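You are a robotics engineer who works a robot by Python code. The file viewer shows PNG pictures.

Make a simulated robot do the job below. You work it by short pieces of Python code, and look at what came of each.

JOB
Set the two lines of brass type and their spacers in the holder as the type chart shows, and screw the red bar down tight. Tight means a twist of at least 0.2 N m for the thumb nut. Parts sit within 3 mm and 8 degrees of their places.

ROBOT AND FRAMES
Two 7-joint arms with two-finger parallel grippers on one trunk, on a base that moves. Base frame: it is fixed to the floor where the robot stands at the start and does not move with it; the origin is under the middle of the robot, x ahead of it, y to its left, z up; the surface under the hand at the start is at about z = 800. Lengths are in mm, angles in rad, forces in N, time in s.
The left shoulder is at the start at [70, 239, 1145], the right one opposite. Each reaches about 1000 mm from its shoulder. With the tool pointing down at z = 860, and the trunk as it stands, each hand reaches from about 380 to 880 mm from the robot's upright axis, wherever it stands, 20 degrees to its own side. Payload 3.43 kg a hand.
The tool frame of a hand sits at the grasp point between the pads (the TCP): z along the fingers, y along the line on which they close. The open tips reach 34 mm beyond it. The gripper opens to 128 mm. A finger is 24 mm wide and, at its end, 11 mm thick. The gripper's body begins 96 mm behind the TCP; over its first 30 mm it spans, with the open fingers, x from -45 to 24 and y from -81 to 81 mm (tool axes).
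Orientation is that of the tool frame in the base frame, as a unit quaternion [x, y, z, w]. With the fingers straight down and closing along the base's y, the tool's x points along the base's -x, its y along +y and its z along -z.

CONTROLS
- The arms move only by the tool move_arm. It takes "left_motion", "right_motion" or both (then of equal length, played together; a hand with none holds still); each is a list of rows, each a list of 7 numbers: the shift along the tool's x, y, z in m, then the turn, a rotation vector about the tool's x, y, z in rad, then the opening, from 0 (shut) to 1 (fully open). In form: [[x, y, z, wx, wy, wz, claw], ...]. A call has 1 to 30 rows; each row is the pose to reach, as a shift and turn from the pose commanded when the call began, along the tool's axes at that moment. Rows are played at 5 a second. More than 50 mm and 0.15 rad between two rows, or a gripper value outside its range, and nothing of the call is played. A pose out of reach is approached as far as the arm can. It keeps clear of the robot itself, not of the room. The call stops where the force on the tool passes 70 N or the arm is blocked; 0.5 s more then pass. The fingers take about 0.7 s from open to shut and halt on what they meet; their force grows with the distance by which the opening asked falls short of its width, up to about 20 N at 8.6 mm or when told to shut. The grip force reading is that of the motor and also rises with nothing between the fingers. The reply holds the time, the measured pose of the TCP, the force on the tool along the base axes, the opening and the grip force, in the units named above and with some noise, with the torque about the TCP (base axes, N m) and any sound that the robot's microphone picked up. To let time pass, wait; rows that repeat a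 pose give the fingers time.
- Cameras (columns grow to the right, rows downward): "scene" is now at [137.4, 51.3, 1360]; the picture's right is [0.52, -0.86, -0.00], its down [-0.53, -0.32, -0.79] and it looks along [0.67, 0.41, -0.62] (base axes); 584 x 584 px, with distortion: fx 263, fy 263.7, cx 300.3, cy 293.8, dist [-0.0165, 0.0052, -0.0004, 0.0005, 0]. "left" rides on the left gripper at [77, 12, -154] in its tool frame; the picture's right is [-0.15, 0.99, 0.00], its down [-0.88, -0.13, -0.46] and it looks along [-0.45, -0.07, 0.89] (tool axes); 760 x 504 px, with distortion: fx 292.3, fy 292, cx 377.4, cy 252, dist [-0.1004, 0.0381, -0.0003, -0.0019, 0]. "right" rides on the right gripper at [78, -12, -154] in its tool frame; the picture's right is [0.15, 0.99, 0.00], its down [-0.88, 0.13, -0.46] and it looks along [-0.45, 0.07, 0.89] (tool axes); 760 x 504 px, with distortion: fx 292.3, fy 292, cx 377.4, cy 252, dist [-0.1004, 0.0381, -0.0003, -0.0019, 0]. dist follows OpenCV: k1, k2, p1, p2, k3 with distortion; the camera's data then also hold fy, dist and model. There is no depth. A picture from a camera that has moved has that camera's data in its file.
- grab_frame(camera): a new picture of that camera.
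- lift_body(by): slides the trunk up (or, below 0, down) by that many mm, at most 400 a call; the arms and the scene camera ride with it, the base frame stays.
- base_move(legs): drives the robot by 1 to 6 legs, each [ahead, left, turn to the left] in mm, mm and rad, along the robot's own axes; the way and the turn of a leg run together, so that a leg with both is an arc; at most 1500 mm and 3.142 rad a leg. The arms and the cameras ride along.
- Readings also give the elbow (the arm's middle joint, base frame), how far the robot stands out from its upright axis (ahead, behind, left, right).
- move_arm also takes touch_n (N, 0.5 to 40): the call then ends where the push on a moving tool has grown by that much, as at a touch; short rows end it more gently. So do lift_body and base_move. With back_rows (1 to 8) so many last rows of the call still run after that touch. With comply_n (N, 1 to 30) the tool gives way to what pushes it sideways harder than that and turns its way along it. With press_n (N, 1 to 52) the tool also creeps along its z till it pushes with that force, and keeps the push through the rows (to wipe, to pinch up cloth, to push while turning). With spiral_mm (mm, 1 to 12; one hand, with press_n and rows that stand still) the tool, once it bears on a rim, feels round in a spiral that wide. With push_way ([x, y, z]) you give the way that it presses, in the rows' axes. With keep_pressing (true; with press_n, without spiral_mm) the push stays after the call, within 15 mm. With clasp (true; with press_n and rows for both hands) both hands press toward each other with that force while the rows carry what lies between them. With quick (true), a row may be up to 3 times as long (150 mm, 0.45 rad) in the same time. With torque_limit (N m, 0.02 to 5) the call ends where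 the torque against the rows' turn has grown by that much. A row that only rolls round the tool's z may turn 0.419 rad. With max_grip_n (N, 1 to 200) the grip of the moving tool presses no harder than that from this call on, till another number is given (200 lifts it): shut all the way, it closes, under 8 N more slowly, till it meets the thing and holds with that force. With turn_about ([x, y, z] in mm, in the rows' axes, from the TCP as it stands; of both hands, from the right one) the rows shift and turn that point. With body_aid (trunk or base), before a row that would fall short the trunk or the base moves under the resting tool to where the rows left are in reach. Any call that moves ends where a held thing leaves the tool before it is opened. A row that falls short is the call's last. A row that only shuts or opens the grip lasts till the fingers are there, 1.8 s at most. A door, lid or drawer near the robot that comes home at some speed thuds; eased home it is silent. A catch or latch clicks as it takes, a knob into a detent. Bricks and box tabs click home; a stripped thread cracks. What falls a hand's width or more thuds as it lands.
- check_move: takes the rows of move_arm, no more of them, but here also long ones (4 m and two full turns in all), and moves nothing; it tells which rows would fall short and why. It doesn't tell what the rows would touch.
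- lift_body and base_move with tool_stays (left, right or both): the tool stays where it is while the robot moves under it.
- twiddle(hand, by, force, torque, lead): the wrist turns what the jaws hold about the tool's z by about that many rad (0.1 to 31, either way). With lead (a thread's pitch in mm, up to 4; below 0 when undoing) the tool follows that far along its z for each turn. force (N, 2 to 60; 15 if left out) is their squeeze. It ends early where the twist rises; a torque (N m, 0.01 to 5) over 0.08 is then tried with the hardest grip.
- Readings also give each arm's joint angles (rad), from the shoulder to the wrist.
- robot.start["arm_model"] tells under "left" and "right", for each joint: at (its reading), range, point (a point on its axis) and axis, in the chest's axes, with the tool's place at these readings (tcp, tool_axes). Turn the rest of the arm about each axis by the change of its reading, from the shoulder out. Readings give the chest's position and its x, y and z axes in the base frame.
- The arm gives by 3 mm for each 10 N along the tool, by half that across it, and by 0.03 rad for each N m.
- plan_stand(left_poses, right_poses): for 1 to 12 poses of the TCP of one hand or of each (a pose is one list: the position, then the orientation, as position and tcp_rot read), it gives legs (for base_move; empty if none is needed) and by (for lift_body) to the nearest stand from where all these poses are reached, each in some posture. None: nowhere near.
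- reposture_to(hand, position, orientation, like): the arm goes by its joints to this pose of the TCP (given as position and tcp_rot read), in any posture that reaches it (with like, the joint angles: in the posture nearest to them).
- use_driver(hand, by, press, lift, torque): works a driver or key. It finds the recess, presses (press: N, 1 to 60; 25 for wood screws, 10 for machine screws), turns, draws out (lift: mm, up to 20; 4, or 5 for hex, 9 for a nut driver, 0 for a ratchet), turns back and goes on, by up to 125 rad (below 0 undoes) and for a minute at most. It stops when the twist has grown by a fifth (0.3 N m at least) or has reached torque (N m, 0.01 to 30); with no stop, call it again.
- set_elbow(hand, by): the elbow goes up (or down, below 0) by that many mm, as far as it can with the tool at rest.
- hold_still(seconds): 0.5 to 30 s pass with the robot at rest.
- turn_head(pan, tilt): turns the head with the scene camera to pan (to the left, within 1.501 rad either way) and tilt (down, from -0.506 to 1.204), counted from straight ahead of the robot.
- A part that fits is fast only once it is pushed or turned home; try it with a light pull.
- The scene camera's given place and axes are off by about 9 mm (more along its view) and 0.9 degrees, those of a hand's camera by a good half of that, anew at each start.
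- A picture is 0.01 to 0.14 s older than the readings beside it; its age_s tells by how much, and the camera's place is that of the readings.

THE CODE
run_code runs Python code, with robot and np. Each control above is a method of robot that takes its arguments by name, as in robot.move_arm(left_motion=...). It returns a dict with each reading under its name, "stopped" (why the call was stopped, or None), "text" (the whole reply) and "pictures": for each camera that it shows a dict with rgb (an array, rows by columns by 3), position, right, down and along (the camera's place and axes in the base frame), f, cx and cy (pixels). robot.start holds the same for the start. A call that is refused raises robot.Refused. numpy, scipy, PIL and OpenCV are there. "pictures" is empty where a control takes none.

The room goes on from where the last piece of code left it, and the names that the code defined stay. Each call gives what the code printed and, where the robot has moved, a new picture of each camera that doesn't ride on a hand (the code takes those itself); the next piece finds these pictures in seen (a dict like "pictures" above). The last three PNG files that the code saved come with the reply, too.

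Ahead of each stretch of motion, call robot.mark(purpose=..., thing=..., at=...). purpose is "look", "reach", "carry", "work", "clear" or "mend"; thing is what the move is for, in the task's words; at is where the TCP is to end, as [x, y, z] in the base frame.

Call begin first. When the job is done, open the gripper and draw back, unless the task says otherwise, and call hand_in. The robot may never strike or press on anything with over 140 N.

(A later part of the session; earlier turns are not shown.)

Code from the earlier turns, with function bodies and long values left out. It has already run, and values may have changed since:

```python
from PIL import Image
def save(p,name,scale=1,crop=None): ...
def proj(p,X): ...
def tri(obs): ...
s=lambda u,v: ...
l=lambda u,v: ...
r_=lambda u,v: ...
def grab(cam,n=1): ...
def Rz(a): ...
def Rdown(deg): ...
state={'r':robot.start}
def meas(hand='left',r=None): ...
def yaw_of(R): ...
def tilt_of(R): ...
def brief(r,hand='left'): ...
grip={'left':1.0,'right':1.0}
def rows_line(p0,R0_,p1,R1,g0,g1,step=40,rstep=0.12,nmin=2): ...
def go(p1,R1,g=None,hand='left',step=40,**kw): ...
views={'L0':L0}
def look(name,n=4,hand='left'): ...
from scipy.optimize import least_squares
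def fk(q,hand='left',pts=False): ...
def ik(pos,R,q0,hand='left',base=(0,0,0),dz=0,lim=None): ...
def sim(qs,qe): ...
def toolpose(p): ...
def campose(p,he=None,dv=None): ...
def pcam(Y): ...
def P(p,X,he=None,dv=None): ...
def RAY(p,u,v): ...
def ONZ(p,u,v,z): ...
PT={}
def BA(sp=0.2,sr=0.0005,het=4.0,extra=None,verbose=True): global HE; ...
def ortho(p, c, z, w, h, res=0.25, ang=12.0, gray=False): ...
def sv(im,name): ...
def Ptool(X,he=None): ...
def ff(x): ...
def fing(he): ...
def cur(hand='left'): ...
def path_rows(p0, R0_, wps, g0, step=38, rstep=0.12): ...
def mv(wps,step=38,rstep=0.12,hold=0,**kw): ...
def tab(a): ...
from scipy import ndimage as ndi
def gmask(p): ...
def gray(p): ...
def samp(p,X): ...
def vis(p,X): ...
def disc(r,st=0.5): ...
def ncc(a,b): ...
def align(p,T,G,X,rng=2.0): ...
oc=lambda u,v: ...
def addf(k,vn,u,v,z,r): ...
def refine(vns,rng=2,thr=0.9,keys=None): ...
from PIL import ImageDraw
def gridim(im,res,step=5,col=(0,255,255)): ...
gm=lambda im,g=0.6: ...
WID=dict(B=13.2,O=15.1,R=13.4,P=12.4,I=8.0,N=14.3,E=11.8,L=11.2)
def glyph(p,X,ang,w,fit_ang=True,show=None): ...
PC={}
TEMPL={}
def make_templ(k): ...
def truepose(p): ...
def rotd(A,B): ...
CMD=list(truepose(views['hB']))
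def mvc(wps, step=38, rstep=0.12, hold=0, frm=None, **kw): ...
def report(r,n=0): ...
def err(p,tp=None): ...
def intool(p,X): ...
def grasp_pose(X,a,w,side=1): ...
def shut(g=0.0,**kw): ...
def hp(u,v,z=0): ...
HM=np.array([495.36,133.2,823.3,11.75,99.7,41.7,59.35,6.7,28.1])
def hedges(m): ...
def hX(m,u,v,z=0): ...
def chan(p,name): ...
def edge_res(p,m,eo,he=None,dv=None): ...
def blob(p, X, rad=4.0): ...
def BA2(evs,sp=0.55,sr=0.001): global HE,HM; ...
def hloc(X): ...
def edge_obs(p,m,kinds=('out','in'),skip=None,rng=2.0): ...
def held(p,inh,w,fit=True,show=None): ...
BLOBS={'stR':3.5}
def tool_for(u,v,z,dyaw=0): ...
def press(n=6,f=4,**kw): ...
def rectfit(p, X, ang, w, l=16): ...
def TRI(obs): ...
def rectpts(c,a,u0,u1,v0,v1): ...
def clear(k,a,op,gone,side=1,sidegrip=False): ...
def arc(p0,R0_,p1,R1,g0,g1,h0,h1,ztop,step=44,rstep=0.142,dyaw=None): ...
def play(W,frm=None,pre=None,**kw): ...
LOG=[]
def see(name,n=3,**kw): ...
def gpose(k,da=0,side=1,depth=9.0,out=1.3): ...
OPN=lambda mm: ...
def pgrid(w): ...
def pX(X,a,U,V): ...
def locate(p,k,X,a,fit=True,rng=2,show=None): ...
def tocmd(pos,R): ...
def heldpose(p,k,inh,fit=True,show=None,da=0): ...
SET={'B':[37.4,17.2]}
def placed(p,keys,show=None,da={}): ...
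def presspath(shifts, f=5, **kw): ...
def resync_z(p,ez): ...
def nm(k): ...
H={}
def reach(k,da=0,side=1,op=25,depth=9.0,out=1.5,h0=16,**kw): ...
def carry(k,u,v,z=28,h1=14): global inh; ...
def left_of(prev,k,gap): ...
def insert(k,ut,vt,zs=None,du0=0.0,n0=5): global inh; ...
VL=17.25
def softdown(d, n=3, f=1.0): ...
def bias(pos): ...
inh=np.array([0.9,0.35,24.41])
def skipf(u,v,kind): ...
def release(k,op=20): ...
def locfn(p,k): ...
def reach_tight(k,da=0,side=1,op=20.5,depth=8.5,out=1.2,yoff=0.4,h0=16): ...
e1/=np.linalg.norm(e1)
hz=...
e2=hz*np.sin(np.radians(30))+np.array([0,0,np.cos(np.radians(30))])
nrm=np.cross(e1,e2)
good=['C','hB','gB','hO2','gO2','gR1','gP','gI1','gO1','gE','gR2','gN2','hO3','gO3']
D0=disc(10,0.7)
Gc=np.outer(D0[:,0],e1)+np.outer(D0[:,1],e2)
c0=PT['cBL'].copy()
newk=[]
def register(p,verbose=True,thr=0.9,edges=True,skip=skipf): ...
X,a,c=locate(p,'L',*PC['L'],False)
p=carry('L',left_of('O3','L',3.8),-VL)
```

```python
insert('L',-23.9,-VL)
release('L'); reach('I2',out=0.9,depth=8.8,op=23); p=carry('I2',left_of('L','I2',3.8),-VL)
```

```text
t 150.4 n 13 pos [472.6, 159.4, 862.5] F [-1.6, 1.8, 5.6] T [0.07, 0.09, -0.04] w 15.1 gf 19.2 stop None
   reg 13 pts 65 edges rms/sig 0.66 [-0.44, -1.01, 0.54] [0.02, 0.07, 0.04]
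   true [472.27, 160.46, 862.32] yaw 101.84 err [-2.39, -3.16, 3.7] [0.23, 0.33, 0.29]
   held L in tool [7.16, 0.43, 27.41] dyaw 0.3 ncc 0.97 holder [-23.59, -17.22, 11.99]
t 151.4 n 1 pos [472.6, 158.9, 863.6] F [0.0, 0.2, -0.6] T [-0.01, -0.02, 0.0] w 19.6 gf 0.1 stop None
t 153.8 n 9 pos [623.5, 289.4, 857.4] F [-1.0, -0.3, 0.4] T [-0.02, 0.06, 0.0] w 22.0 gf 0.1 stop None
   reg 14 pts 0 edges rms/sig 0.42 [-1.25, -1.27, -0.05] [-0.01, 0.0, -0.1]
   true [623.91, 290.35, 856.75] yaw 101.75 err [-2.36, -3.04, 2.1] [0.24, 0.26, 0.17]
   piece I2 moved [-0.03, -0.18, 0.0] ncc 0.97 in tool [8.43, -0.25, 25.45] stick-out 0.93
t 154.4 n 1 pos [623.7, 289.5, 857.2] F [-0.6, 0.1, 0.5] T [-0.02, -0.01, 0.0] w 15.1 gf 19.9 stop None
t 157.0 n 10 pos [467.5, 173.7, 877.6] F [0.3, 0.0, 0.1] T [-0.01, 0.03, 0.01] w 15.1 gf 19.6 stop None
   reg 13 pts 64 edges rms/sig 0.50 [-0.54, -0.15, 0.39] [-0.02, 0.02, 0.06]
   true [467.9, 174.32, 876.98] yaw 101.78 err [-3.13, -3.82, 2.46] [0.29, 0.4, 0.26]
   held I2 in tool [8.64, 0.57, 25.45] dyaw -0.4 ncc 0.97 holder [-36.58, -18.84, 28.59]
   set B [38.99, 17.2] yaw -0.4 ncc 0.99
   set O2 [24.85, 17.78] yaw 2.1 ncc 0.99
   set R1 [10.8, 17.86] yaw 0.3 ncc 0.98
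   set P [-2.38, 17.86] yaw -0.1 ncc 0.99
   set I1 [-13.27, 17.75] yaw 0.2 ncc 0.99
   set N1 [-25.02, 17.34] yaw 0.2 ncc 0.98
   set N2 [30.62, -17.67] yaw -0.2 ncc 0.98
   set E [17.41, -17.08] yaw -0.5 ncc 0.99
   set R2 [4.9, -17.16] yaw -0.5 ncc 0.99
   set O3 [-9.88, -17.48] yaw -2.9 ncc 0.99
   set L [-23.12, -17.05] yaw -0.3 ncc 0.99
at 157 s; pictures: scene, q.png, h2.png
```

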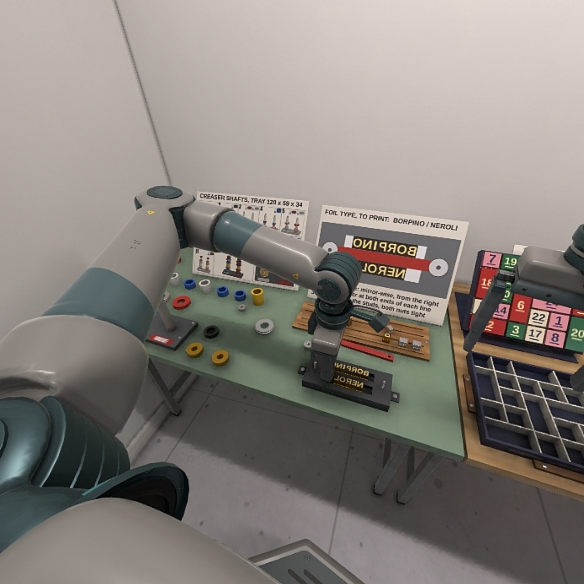

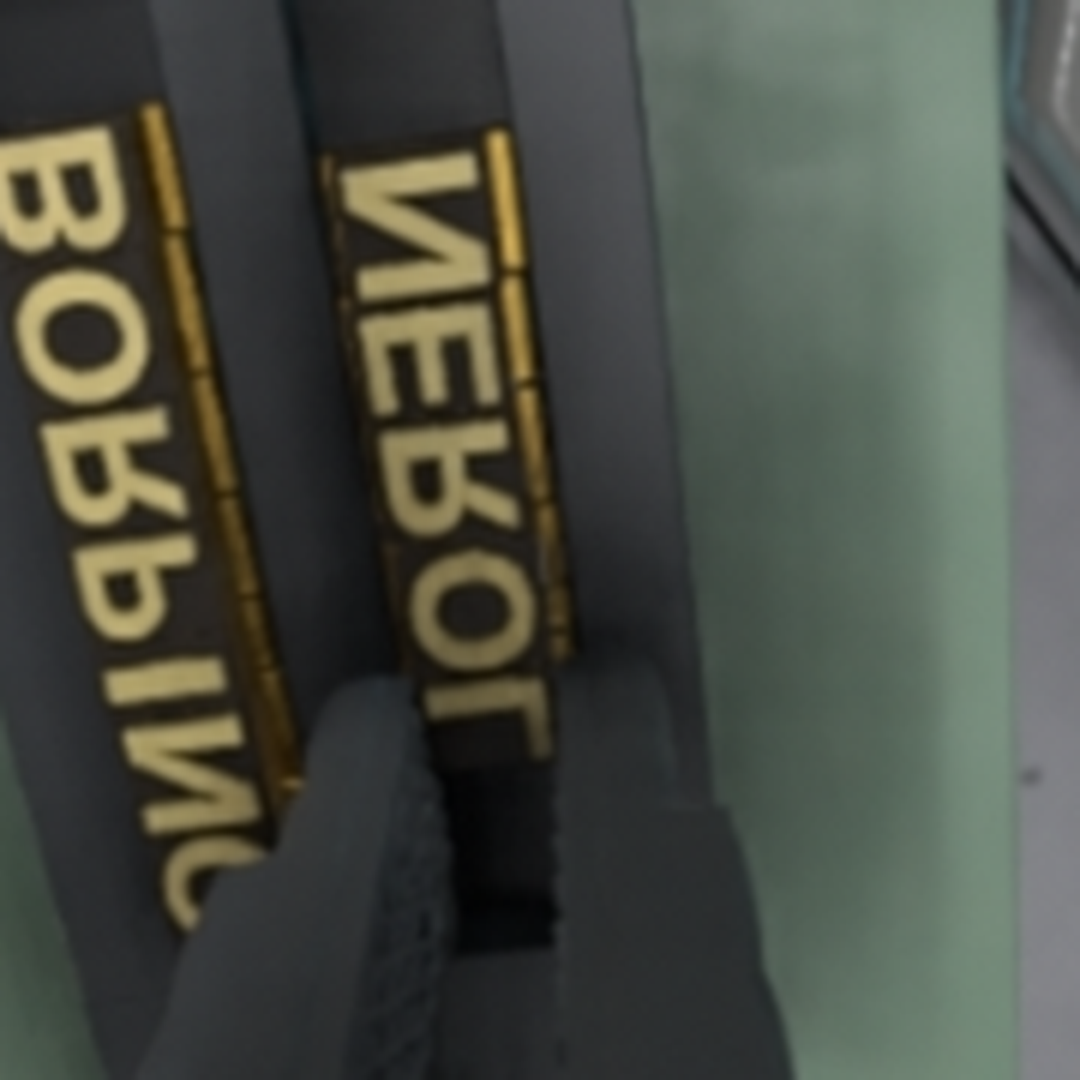

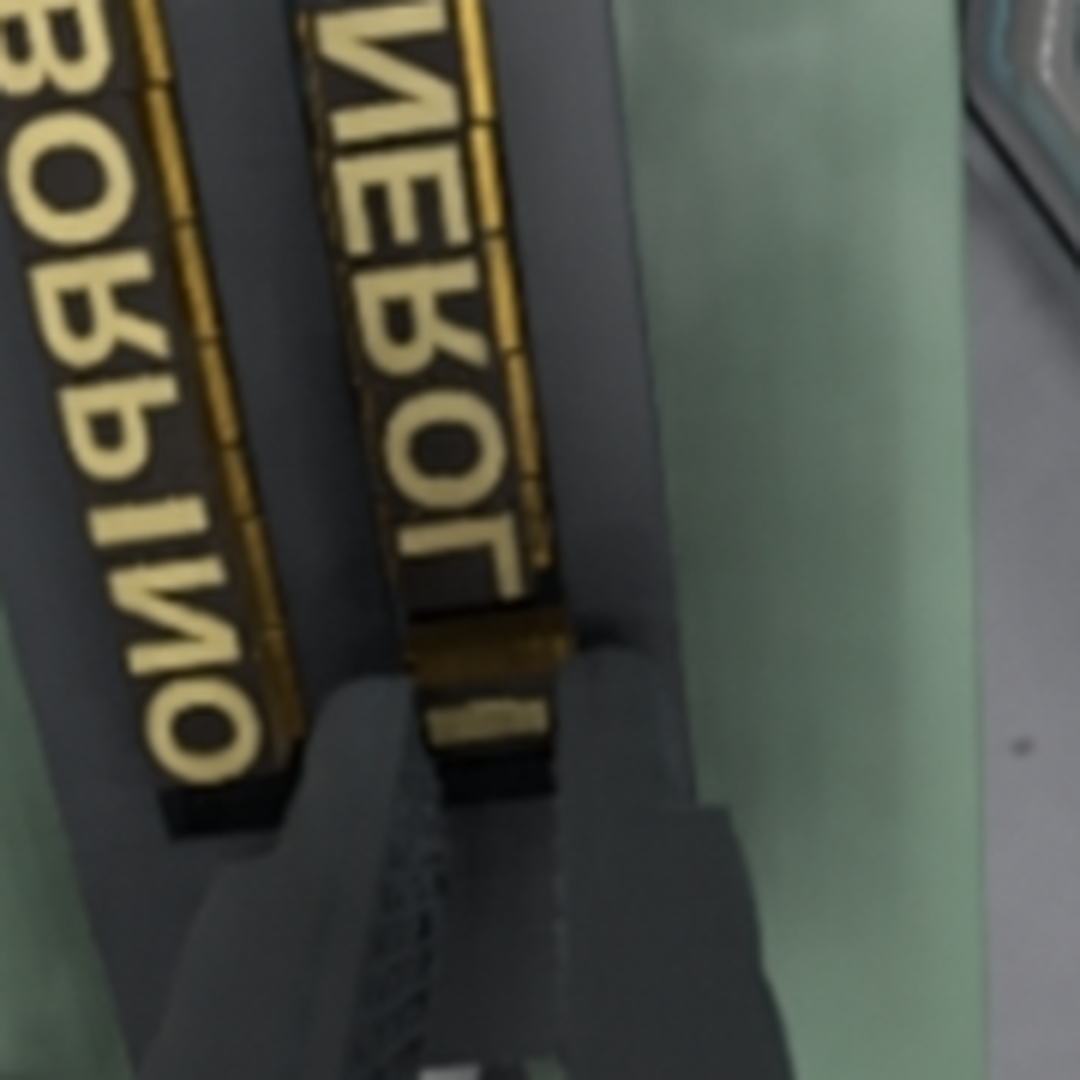

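```python
insert('I2',-33.9,-VL)
release('I2')
gone=['O2','R1','P','I1','N1','O1','N2','E','R2','O3','L','I2']
print(clear('S2',45.3,24,gone,-1))
reach_tight('S2',0,-1,op=24,depth=6.0,out=1.1,h0=18)
```

```text
t 159.9 n 14 pos [469.9, 171.4, 861.5] F [-1.3, 1.5, 6.6] T [0.01, 0.03, 0.0] w 15.1 gf 19.7 stop None
   reg 11 pts 61 edges rms/sig 0.58 [-1.99, -1.07, 0.44] [-0.03, 0.15, -0.03]
   true [470.11, 171.91, 860.72] yaw 101.76 err [-3.1, -3.54, 4.59] [0.28, 0.33, 0.24]
   held I2 in tool [8.62, 0.58, 25.45] dyaw -0.0 ncc 0.97 holder [-33.78, -17.15, 12.33]
t 160.9 n 1 pos [470.3, 169.3, 861.2] F [0.9, 0.0, -0.8] T [0.0, 0.02, 0.04] w 20.0 gf 0.1 stop None
[(35.9, 'D'), (9.4, 'D')]
t 163.9 n 11 pos [705.8, 86.1, 869.0] F [-0.7, 0.1, 0.6] T [-0.04, -0.01, -0.02] w 24.2 gf 0.1 stop None
   reg 13 pts 0 edges rms/sig 0.39 [-0.75, -1.36, -0.52] [-0.14, 0.04, -0.02]
   true [705.74, 87.86, 867.48] yaw 135.30 err [-3.24, -3.45, 1.81] [-0.06, 0.14, 0.14]
   hover [-6.59, -0.63, 39.26] ncc 1.00
t 164.9 n 3 pos [706.7, 86.3, 858.3] F [-0.5, -0.8, -0.8] T [-0.01, 0.03, -0.01] w 24.2 gf 0.1 stop None
   reg 12 pts 0 edges rms/sig 0.42 [0.07, 0.07, -0.41] [-0.05, 0.04, -0.13]
   true [706.8, 87.92, 857.55] yaw 135.35 err [-3.25, -3.74, 1.81] [-0.06, 0.21, 0.19]
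   piece S2 moved [-0.1, -0.45, 0.0] ncc 1.00 in tool [-7.17, 0.26, 29.34] stick-out 1.22
at 165 s; pictures: scene, q.png, g.png
```

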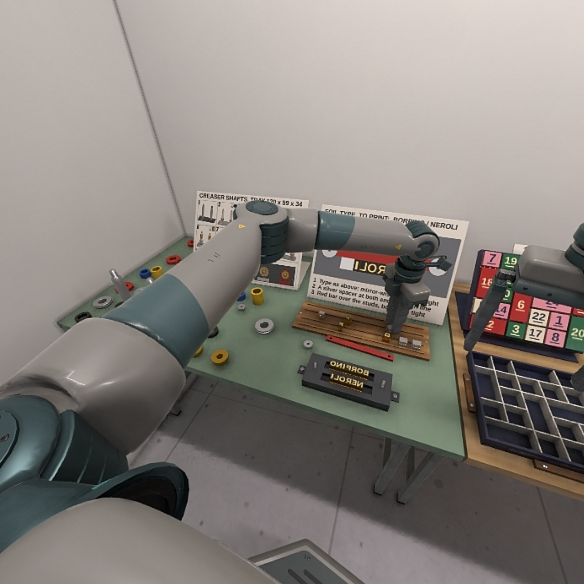

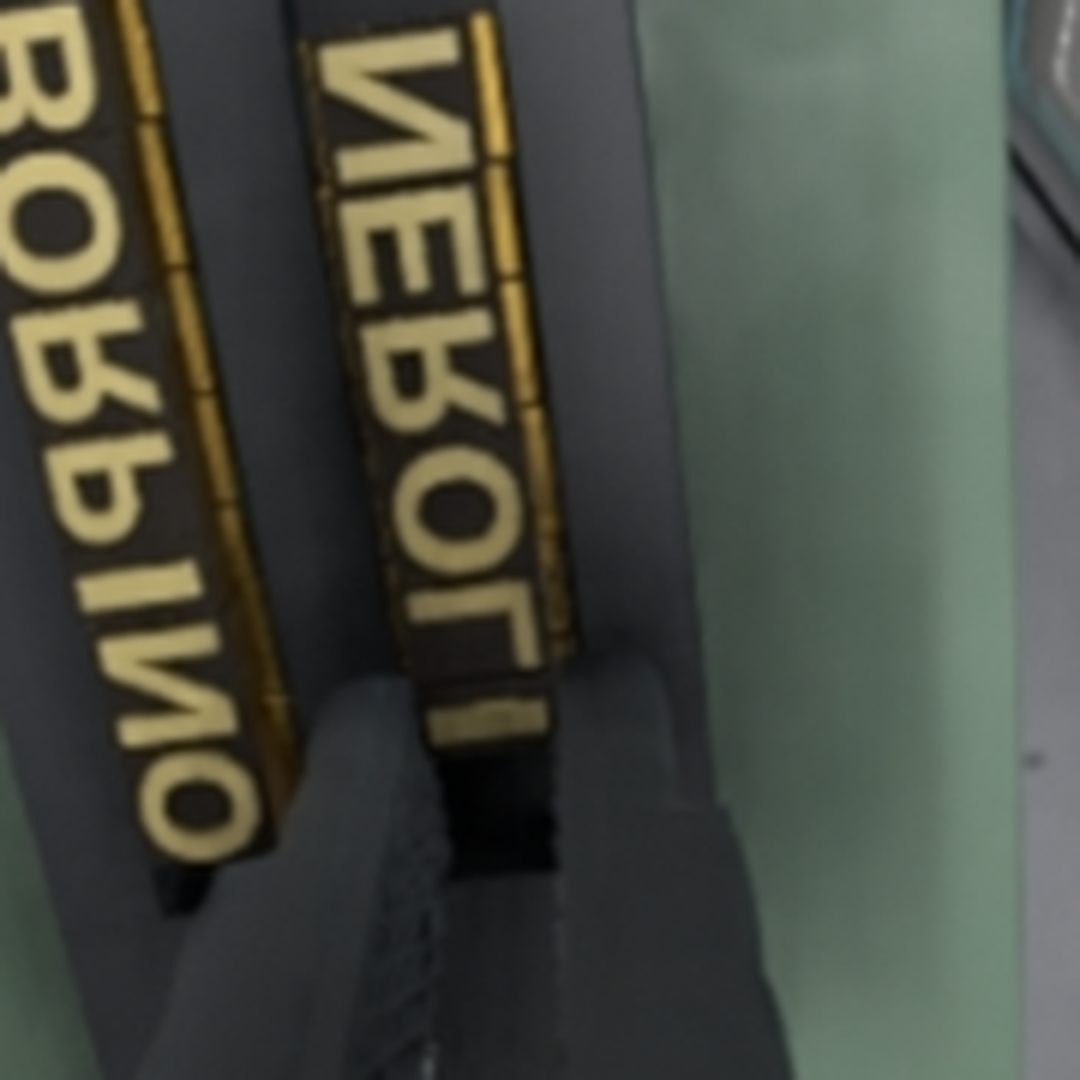

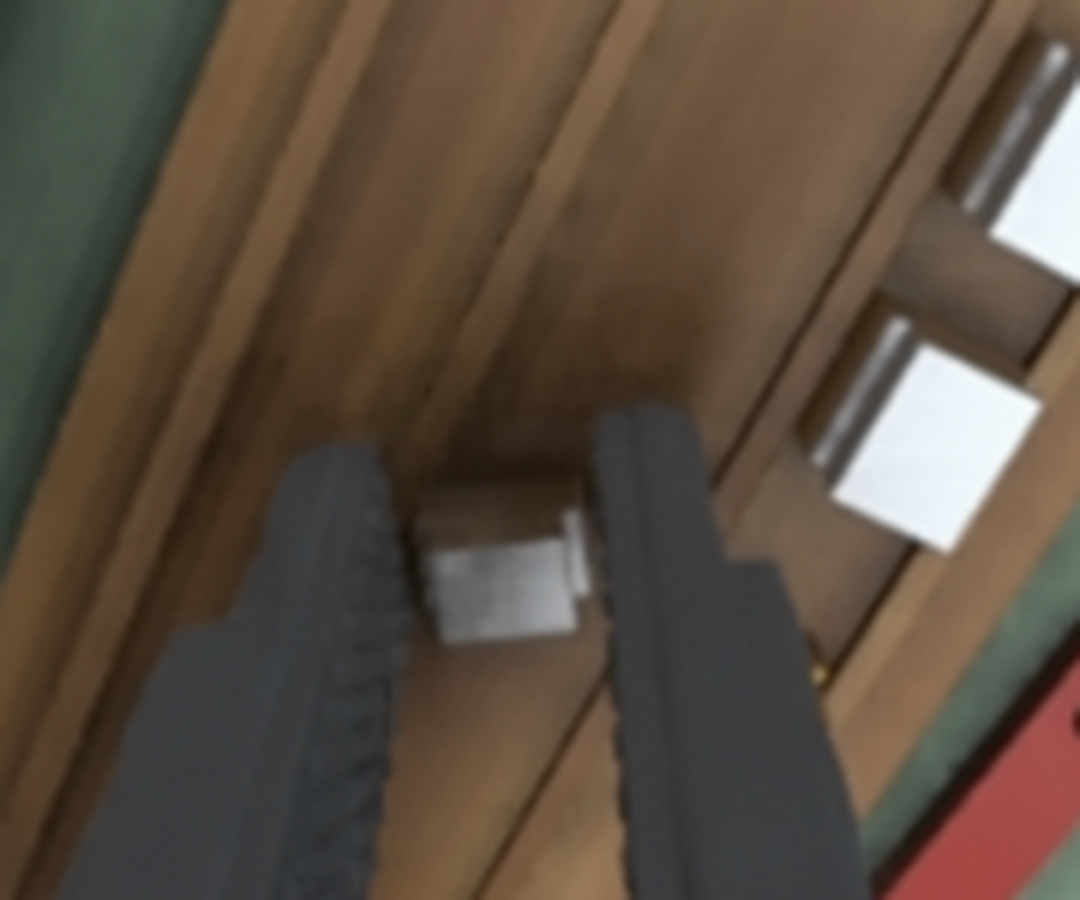

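```python
t0=truepose(views['gS2'])[0]
r=softdown(np.array([0,0,-1.4]),1)
p=look('gS2',3); register(p,edges=False); CMD[0][2]+=(truepose(p)[0][2]-t0[2])+1.4; err(p)
def ztri(k,vns):
    o=[]
    for v in vns:
        f=rectfit(views[v],PC[k][0],PC[k][1],WID[k[0]]); o.append((views[v],P(views[v],f[0]))); print(v,f[0],np.round(f[1:],2).tolist())
    return TRI(o)
X=ztri('S2',['C','gS2','hS2','hO2','gP','gO1','gR1']); print(X); PC['S2']=(X,PC['S2'][1])
X,a,c=locfn(p,'S2'); H['inh']=intool(p,X); print(H['inh'])
def xedges(p,i0,w):
    # places of the held spacer's two side edges, along the tool's x
    t,R=truepose(p); xs=np.arange(-w/2-3,w/2+3,0.05); ys=np.linspace(-5.5,2.5,9)
    Xp=t+(i0+np.stack(np.broadcast_arrays(xs[:,None],ys[None,:],0.),-1))@R.T; pr=samp(p,Xp).mean(1); g=ndi.gaussian_filter1d(pr,4,order=1,mode='nearest')
    a=xs<-w/2+2.5; b=xs>w/2-2.5
    return xs[a][np.argmax(np.abs(g[a]))],xs[b][np.argmax(np.abs(g[b]))]
def heldsp(p,k,i0):
    w=WID[k[0]]; e0,e1=xedges(p,i0,w); i=i0+[(e0+e1)/2,0,0]; t,R=truepose(p); X=t+R@i
    print('   held',k,'edges %.2f %.2f'%(e0,e1),'in tool',np.round(i,2).tolist(),'holder',np.round(hloc(X),2).tolist())
    im=ortho(p,X,X[2],50,36,0.05,yaw_of(R)-90); I=Image.fromarray(gridim(gm(im),0.05)); d=ImageDraw.Draw(I); cx,cy=(im.shape[1]-1)/2,(im.shape[0]-1)/2
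    d.rectangle([cx-w/2/.05,cy-8/.05,cx+w/2/.05,cy+8/.05],outline=(255,0,0)); I.save('t.png'); return i,X
ZSP=9.2
def carry_sp(k,u,v):
    global inh
    r=shut(); assert 14<r['left_grip_width']<16.5
    inh=H['inh'].copy(); inh[1]=0.42; t1=tool_for(u,v,20.7+16.5)
    robot.mark(purpose='carry',thing=nm(k),at=(t1[0]+[0,0,-28]).round().tolist())
    r=play(arc(*CMD,*tocmd(*t1),0,0,28,6,918))
    p=see('p'+k); inh,X=heldsp(p,k,inh); H['at']=hloc(X); H['ez']=LOG[-1][3][2]
    placed(p,[j for j in SET if j[0] not in 'SW']); save(p,'h2.png',6,(290,130,470,310)); return p
p=carry_sp('S2',53.5,VL)
```

```text
t 165.5 n 1 pos [706.4, 86.8, 855.3] F [0.2, 0.5, 0.0] T [0.04, 0.01, -0.01] w 24.2 gf 0.0 stop None
   reg 12 pts 0 edges rms/sig 0.38 [0.24, -1.66, -0.32] [-0.1, 0.03, -0.01]
   true [706.54, 88.03, 855.47] yaw 135.29 err [-3.51, -3.64, 1.81] [-0.08, 0.17, 0.13]
C [701.4  92.9 828.2] [46.31, 12.24, 16.34]
gS2 [701.5  92.7 828.2] [42.33, 11.88, 17.79]
hS2 [701.5  92.8 828.2] [41.22, 11.83, 17.81]
hO2 [701.7  93.1 828.2] [45.03, 12.06, 15.95]
gP [701.3  92.6 828.2] [44.62, 11.95, 16.87]
gO1 [701.9  93.2 828.2] [45.5, 11.93, 15.7]
gR1 [701.7  93.1 828.2] [44.5, 12.12, 16.04]
[701.6  92.9 828.1]
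[-7.   0.1 27.4]
t 166.0 n 1 pos [706.6, 87.1, 855.7] F [-0.8, -0.4, 1.7] T [-0.03, 0.02, 0.01] w 15.2 gf 20.1 stop None
t 168.3 n 9 pos [523.0, 78.0, 887.1] F [0.5, 0.2, 0.3] T [0.04, -0.02, 0.0] w 15.2 gf 20.2 stop None
   reg 11 pts 41 edges rms/sig 0.61 [-0.68, -1.45, -0.56] [0.01, 0.01, 0.02]
   true [523.82, 78.74, 886.68] yaw 101.81 err [-3.14, -2.48, 1.02] [0.35, 0.24, 0.3]
   held S2 edges -6.10 6.35 in tool [-6.92, 0.42, 27.39] holder [52.74, 16.81, 36.4]
at 168 s; pictures: scene, t.png, h2.png
```

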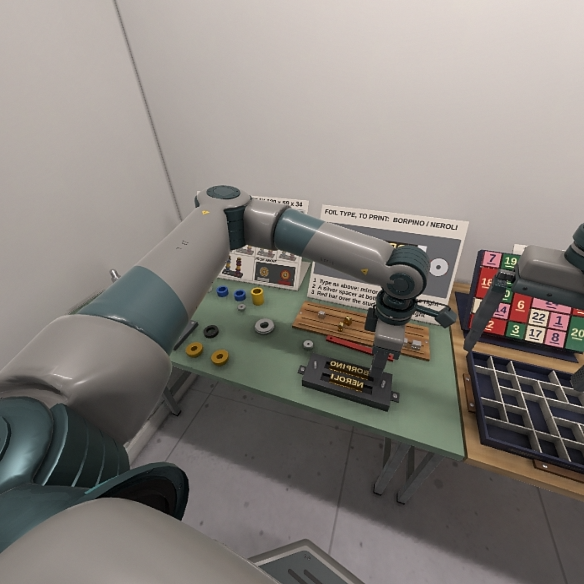

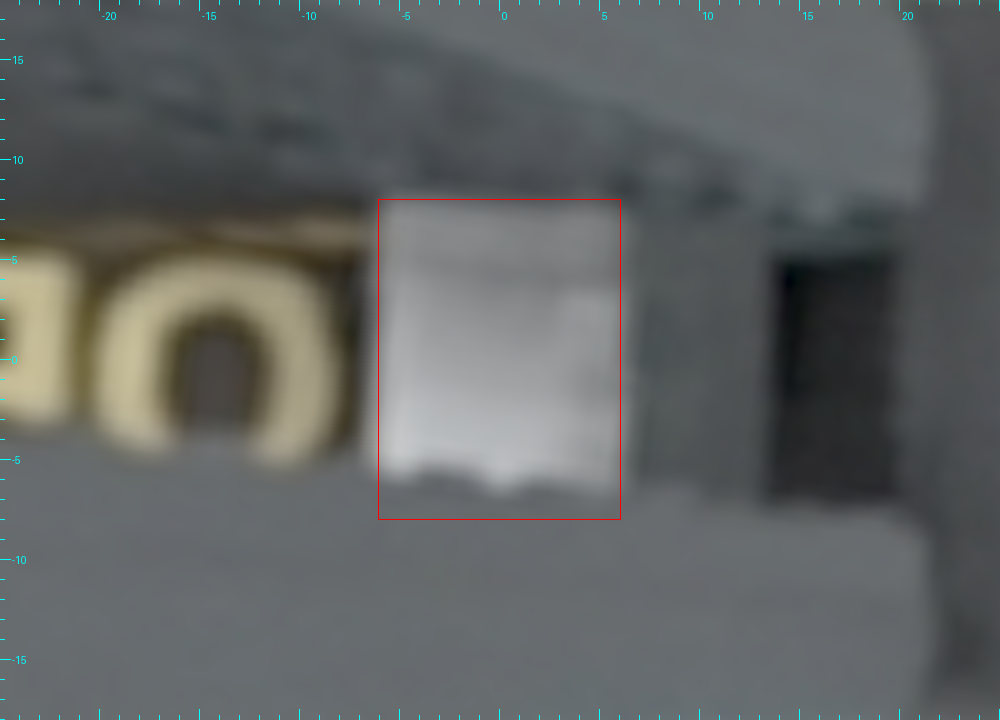

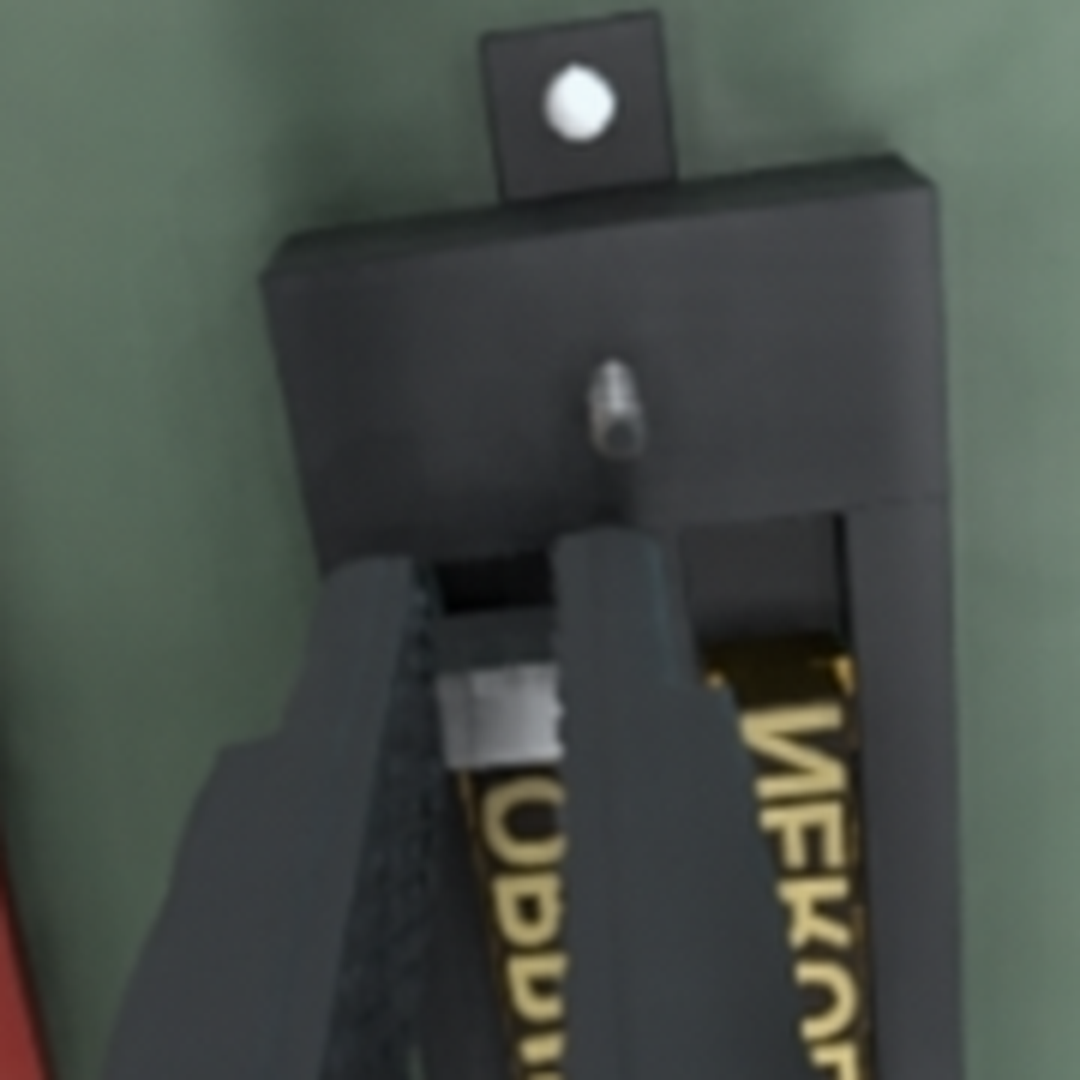

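```python
def glide(pts,f=1.0):
    # pts: per row (du,dv,dz) from the start, played under a light force guard
    r_,u_=tab(HM[3]); D=[r_*a+u_*b+[0,0,c] for a,b,c in pts]
    rows=[[*map(float,CMD[1].T@d/1000),0,0,0,grip['left']] for d in D]
    r=robot.move_arm(left_motion=rows,press_n=f); state['r']=r; report(r,len(rows)); CMD[0]=CMD[0]+D[-1]; return r
def low_hover(k,u1,u2,v):
    global inh
    a=H['at']; dz=(20.5+3.0)-a[2]+2.3; dv=v-a[1]
    glide([(u1-a[0],dv,-0.5),(u1-a[0],dv,dz*0.4),(u1-a[0],dv,dz*0.75),((u1+u2)/2-a[0],dv,dz),(u2-a[0],dv,dz)])
    p=look('l'+k,3); register(p); CMD[0][2]=truepose(p)[0][2]-H['ez']; err(p); inh,X=heldsp(p,k,inh); H['at']=hloc(X)
    placed(p,[j for j in SET if j[0] not in 'SW']); save(p,'h2.png',6,(290,130,470,310)); return p
p=low_hover('S2',53.3,52.2,VL)
```

```text
t 170.0 n 5 pos [523.9, 78.0, 874.2] F [-0.3, 0.1, -0.1] T [-0.01, -0.04, 0.0] w 15.2 gf 19.4 stop None
   reg 8 pts 38 edges rms/sig 0.64 [0.05, -0.21, -1.15] [-0.0, 0.05, 0.02]
   true [523.94, 78.86, 873.28] yaw 101.81 err [-3.34, -2.98, 1.02] [0.33, 0.2, 0.3]
   held S2 edges -6.05 6.25 in tool [-6.82, 0.42, 27.39] holder [52.76, 16.97, 23.0]
at 170 s; pictures: scene, t.png, h2.png
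```

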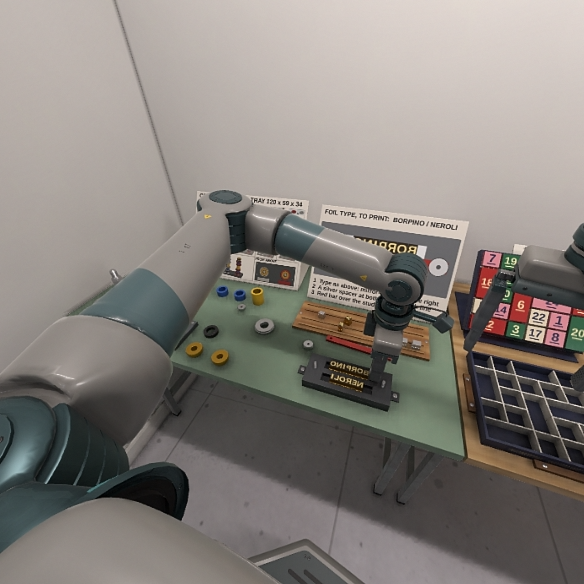

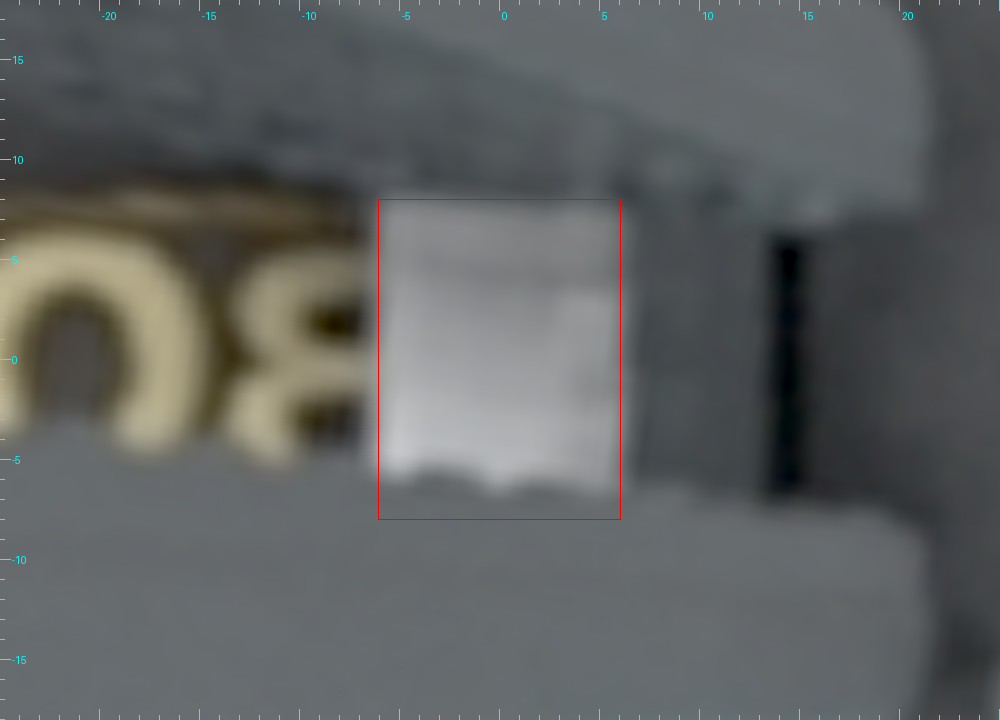

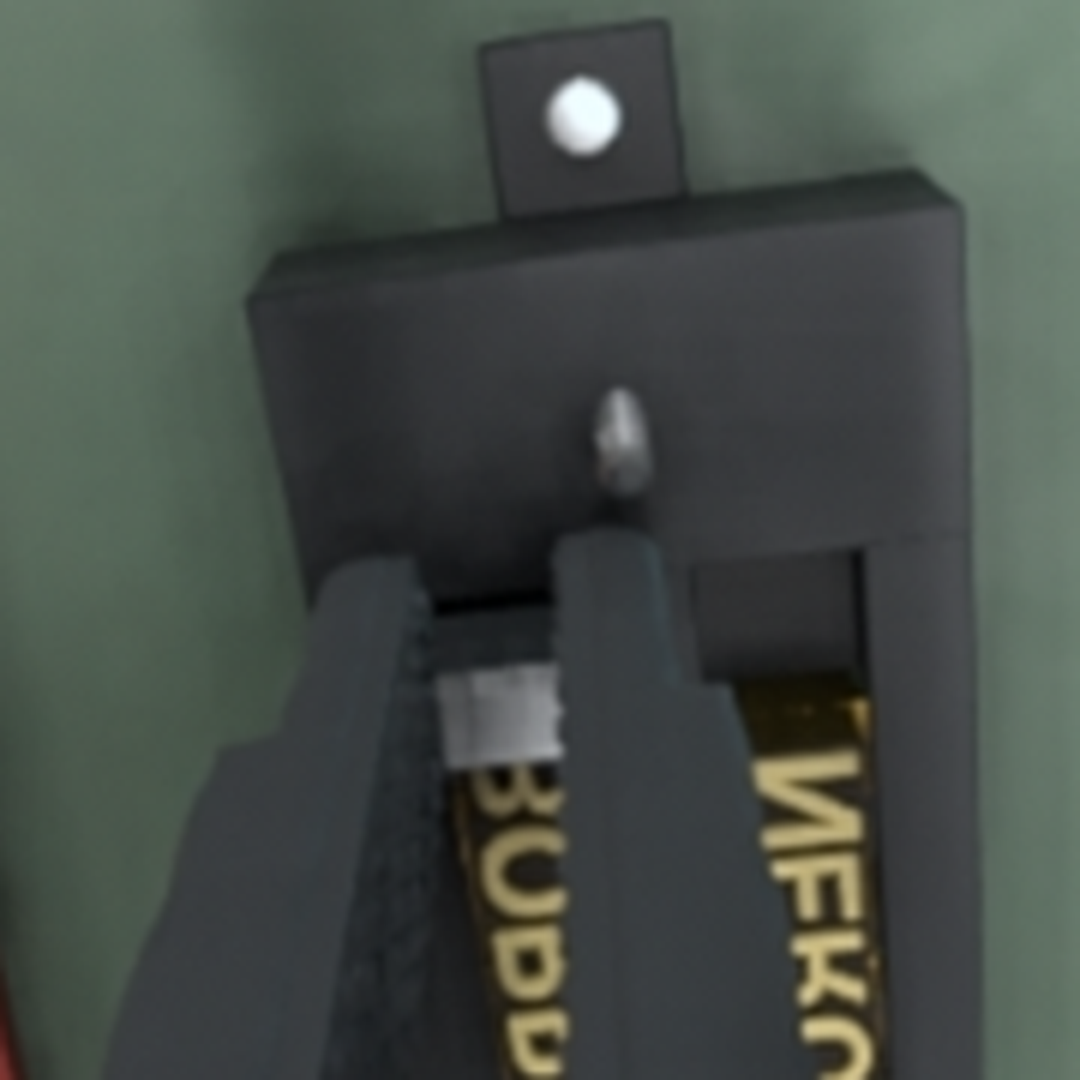

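```python
def seat_sp(k,u,v):
    global inh
    a=H['at']; n=int(np.ceil((a[2]-ZSP)/1.6))+2
    r=presspath([(u-a[0],v-a[1])]*n)
    p=look('q'+k,3); register(p); resync_z(p,H['ez']); err(p); inh,X=heldsp(p,k,inh); H['at']=hloc(X); placed(p,[j for j in SET if j[0] not in 'SW']); save(p,'q.png',6,(290,130,470,310))
    assert H['at'][2]<ZSP+1.2 and r['left_wrist_force'][2]>2,'not seated'
    SET[k]=list(H['at'][:2]); return p
p=seat_sp('S2',52.1,VL)
release('S2')
X=ztri('S1',['C','hB','gB','hO2','gL','gI1','gE']); print(X); PC['S1']=(X,PC['S1'][1])
reach_tight('S1',180,1,op=24,depth=6.5,out=1.1,h0=26)
```

```text
t 172.3 n 11 pos [523.5, 78.1, 860.3] F [1.7, 0.2, 7.2] T [0.0, -0.01, 0.0] w 15.2 gf 19.9 stop None
   reg 7 pts 34 edges rms/sig 0.50 [0.32, 0.03, -0.59] [0.0, -0.04, 0.1]
   true [524.09, 79.39, 859.88] yaw 101.82 err [-3.33, -3.14, 3.33] [0.29, 0.16, 0.32]
   held S2 edges -6.25 6.20 in tool [-6.84, 0.42, 27.39] holder [52.26, 17.24, 9.59]
t 173.8 n 1 pos [524.0, 78.9, 860.6] F [-0.1, -0.7, 0.5] T [0.01, -0.02, -0.02] w 20.3 gf 0.1 stop None
C [659.  286.3 828.1] [-85.61, 12.26, 16.23]
hB [659.1 286.5 828.1] [-85.3, 12.12, 15.94]
gB [659.  286.4 828.1] [-85.69, 11.94, 15.96]
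hO2 [659.1 286.4 828.1] [-85.72, 12.23, 16.06]
gL [658.7 286.6 828.1] [-87.85, 12.21, 16.39]
gI1 [658.9 286.4 828.1] [-86.25, 12.08, 15.91]
gE [658.6 286.6 828.1] [-100.56, 12.96, 16.0]
[658.9 286.5 827.9]
t 177.0 n 14 pos [651.7, 286.2, 867.7] F [0.0, -1.3, -0.4] T [0.01, 0.01, 0.02] w 23.3 gf 0.0 stop None
   reg 13 pts 0 edges rms/sig 1.08 [0.06, -0.55, -1.2] [0.02, 0.11, -0.05]
   true [652.04, 288.2, 867.39] yaw -175.58 err [-2.49, -0.57, 1.43] [0.25, 0.07, 0.08]
   hover [6.94, 2.61, 39.5] ncc 1.00
t 178.1 n 3 pos [651.0, 283.4, 856.1] F [-0.5, 0.1, -0.3] T [0.0, 0.0, -0.01] w 23.3 gf 0.0 stop None
   reg 12 pts 0 edges rms/sig 0.83 [0.48, -0.51, -0.95] [-0.01, 0.07, -0.15]
   true [651.68, 286.02, 855.45] yaw -175.67 err [-2.94, -0.55, 1.43] [0.32, 0.03, -0.01]
   piece S1 moved [0.32, -0.01, 0.0] ncc 1.00 in tool [7.48, 0.14, 27.56] stick-out 1.53
at 178 s; pictures: scene, t.png, q.png, g.png
```

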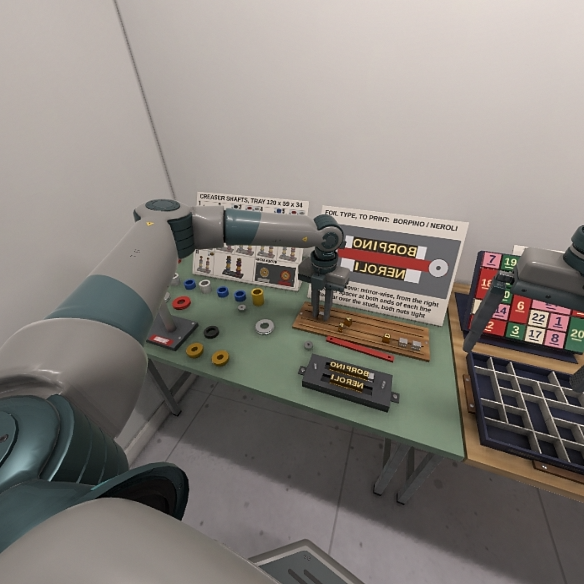

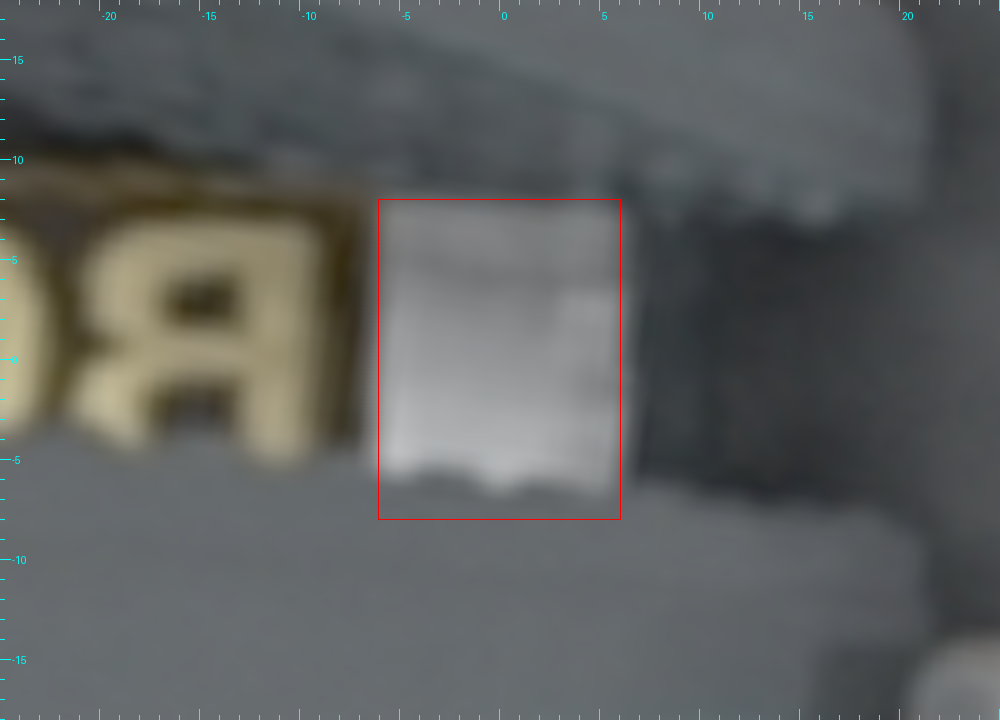

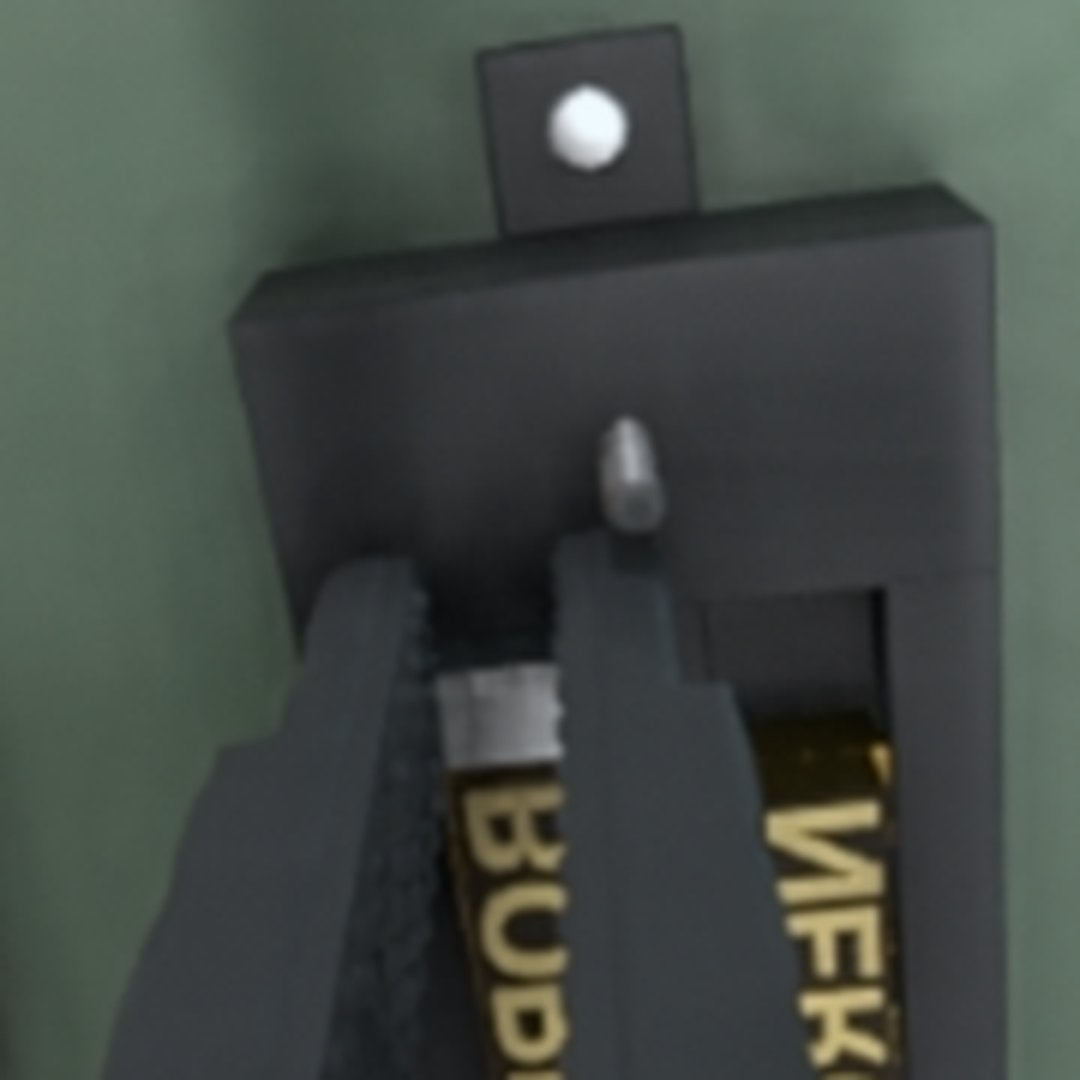

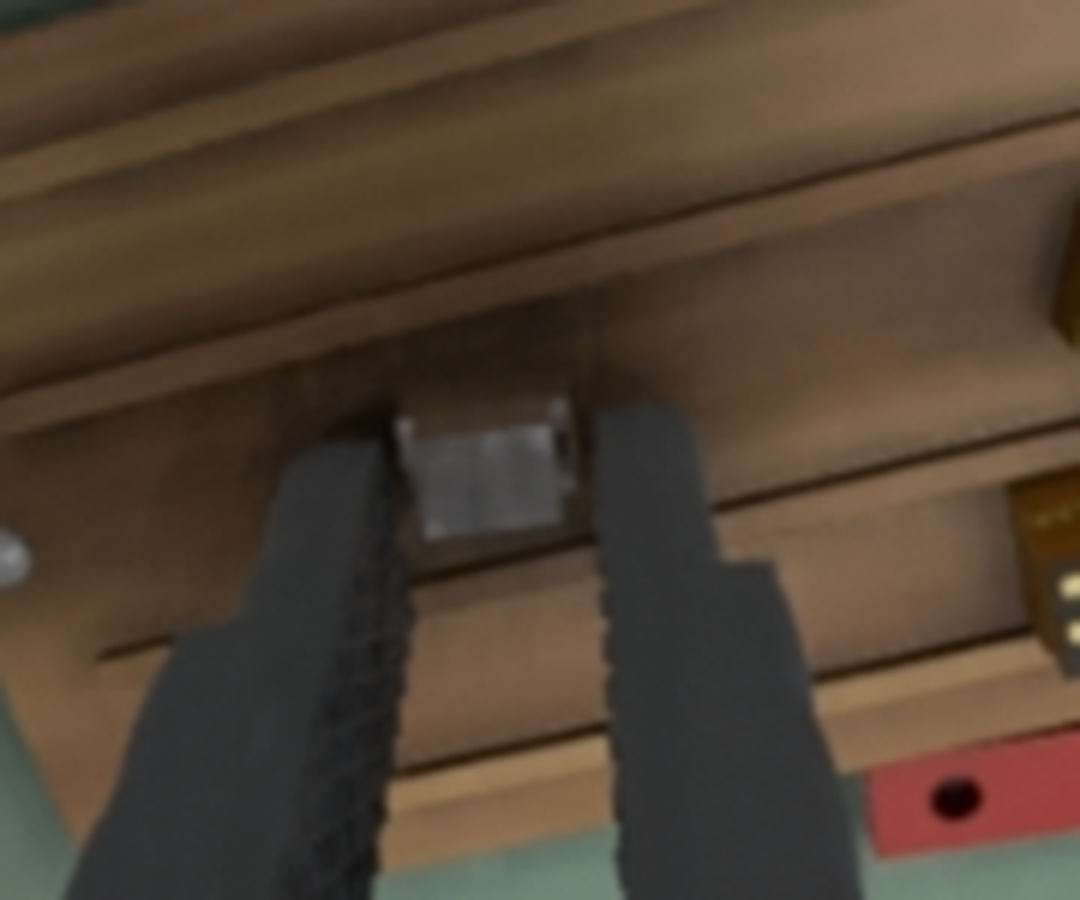

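```python
ZSP=9.5
p=carry_sp('S1',-54.5,VL)
```

```text
t 178.6 n 1 pos [651.2, 283.4, 855.7] F [-0.6, -0.2, -0.3] T [0.02, 0.0, -0.01] w 15.0 gf 20.0 stop None
t 181.9 n 14 pos [498.7, 196.6, 889.0] F [0.2, 1.0, -0.4] T [0.02, 0.04, -0.02] w 14.9 gf 20.5 stop None
   reg 12 pts 69 edges rms/sig 0.41 [-1.65, -0.92, -1.21] [-0.03, 0.05, 0.09]
   true [498.78, 197.86, 887.77] yaw 101.65 err [-3.3, -2.03, 1.51] [-0.08, 0.26, 0.16]
   held S1 edges -6.20 5.85 in tool [7.31, 0.42, 27.56] holder [-54.55, 16.3, 37.32]
   set B [38.38, 17.1] yaw -0.4 ncc 0.97
   set O2 [24.32, 17.75] yaw 1.3 ncc 0.99
   set R1 [10.31, 17.85] yaw 0.3 ncc 0.98
   set P [-2.87, 17.87] yaw -0.5 ncc 0.99
   set I1 [-13.65, 17.79] yaw -0.4 ncc 0.99
   set N1 [-25.4, 17.75] yaw -0.4 ncc 0.99
   set O1 [-40.11, 17.79] yaw 1.0 ncc 0.99
   set N2 [30.54, -17.62] yaw -0.5 ncc 0.97
   set E [17.32, -17.06] yaw -0.5 ncc 0.99
   set R2 [4.89, -17.11] yaw -0.5 ncc 0.99
   set O3 [-9.9, -17.46] yaw 0.3 ncc 0.99
   set L [-23.13, -17.03] yaw -0.2 ncc 0.99
   set I2 [-33.56, -17.02] yaw -0.7 ncc 0.99
at 182 s; pictures: scene, t.png, h2.png
```

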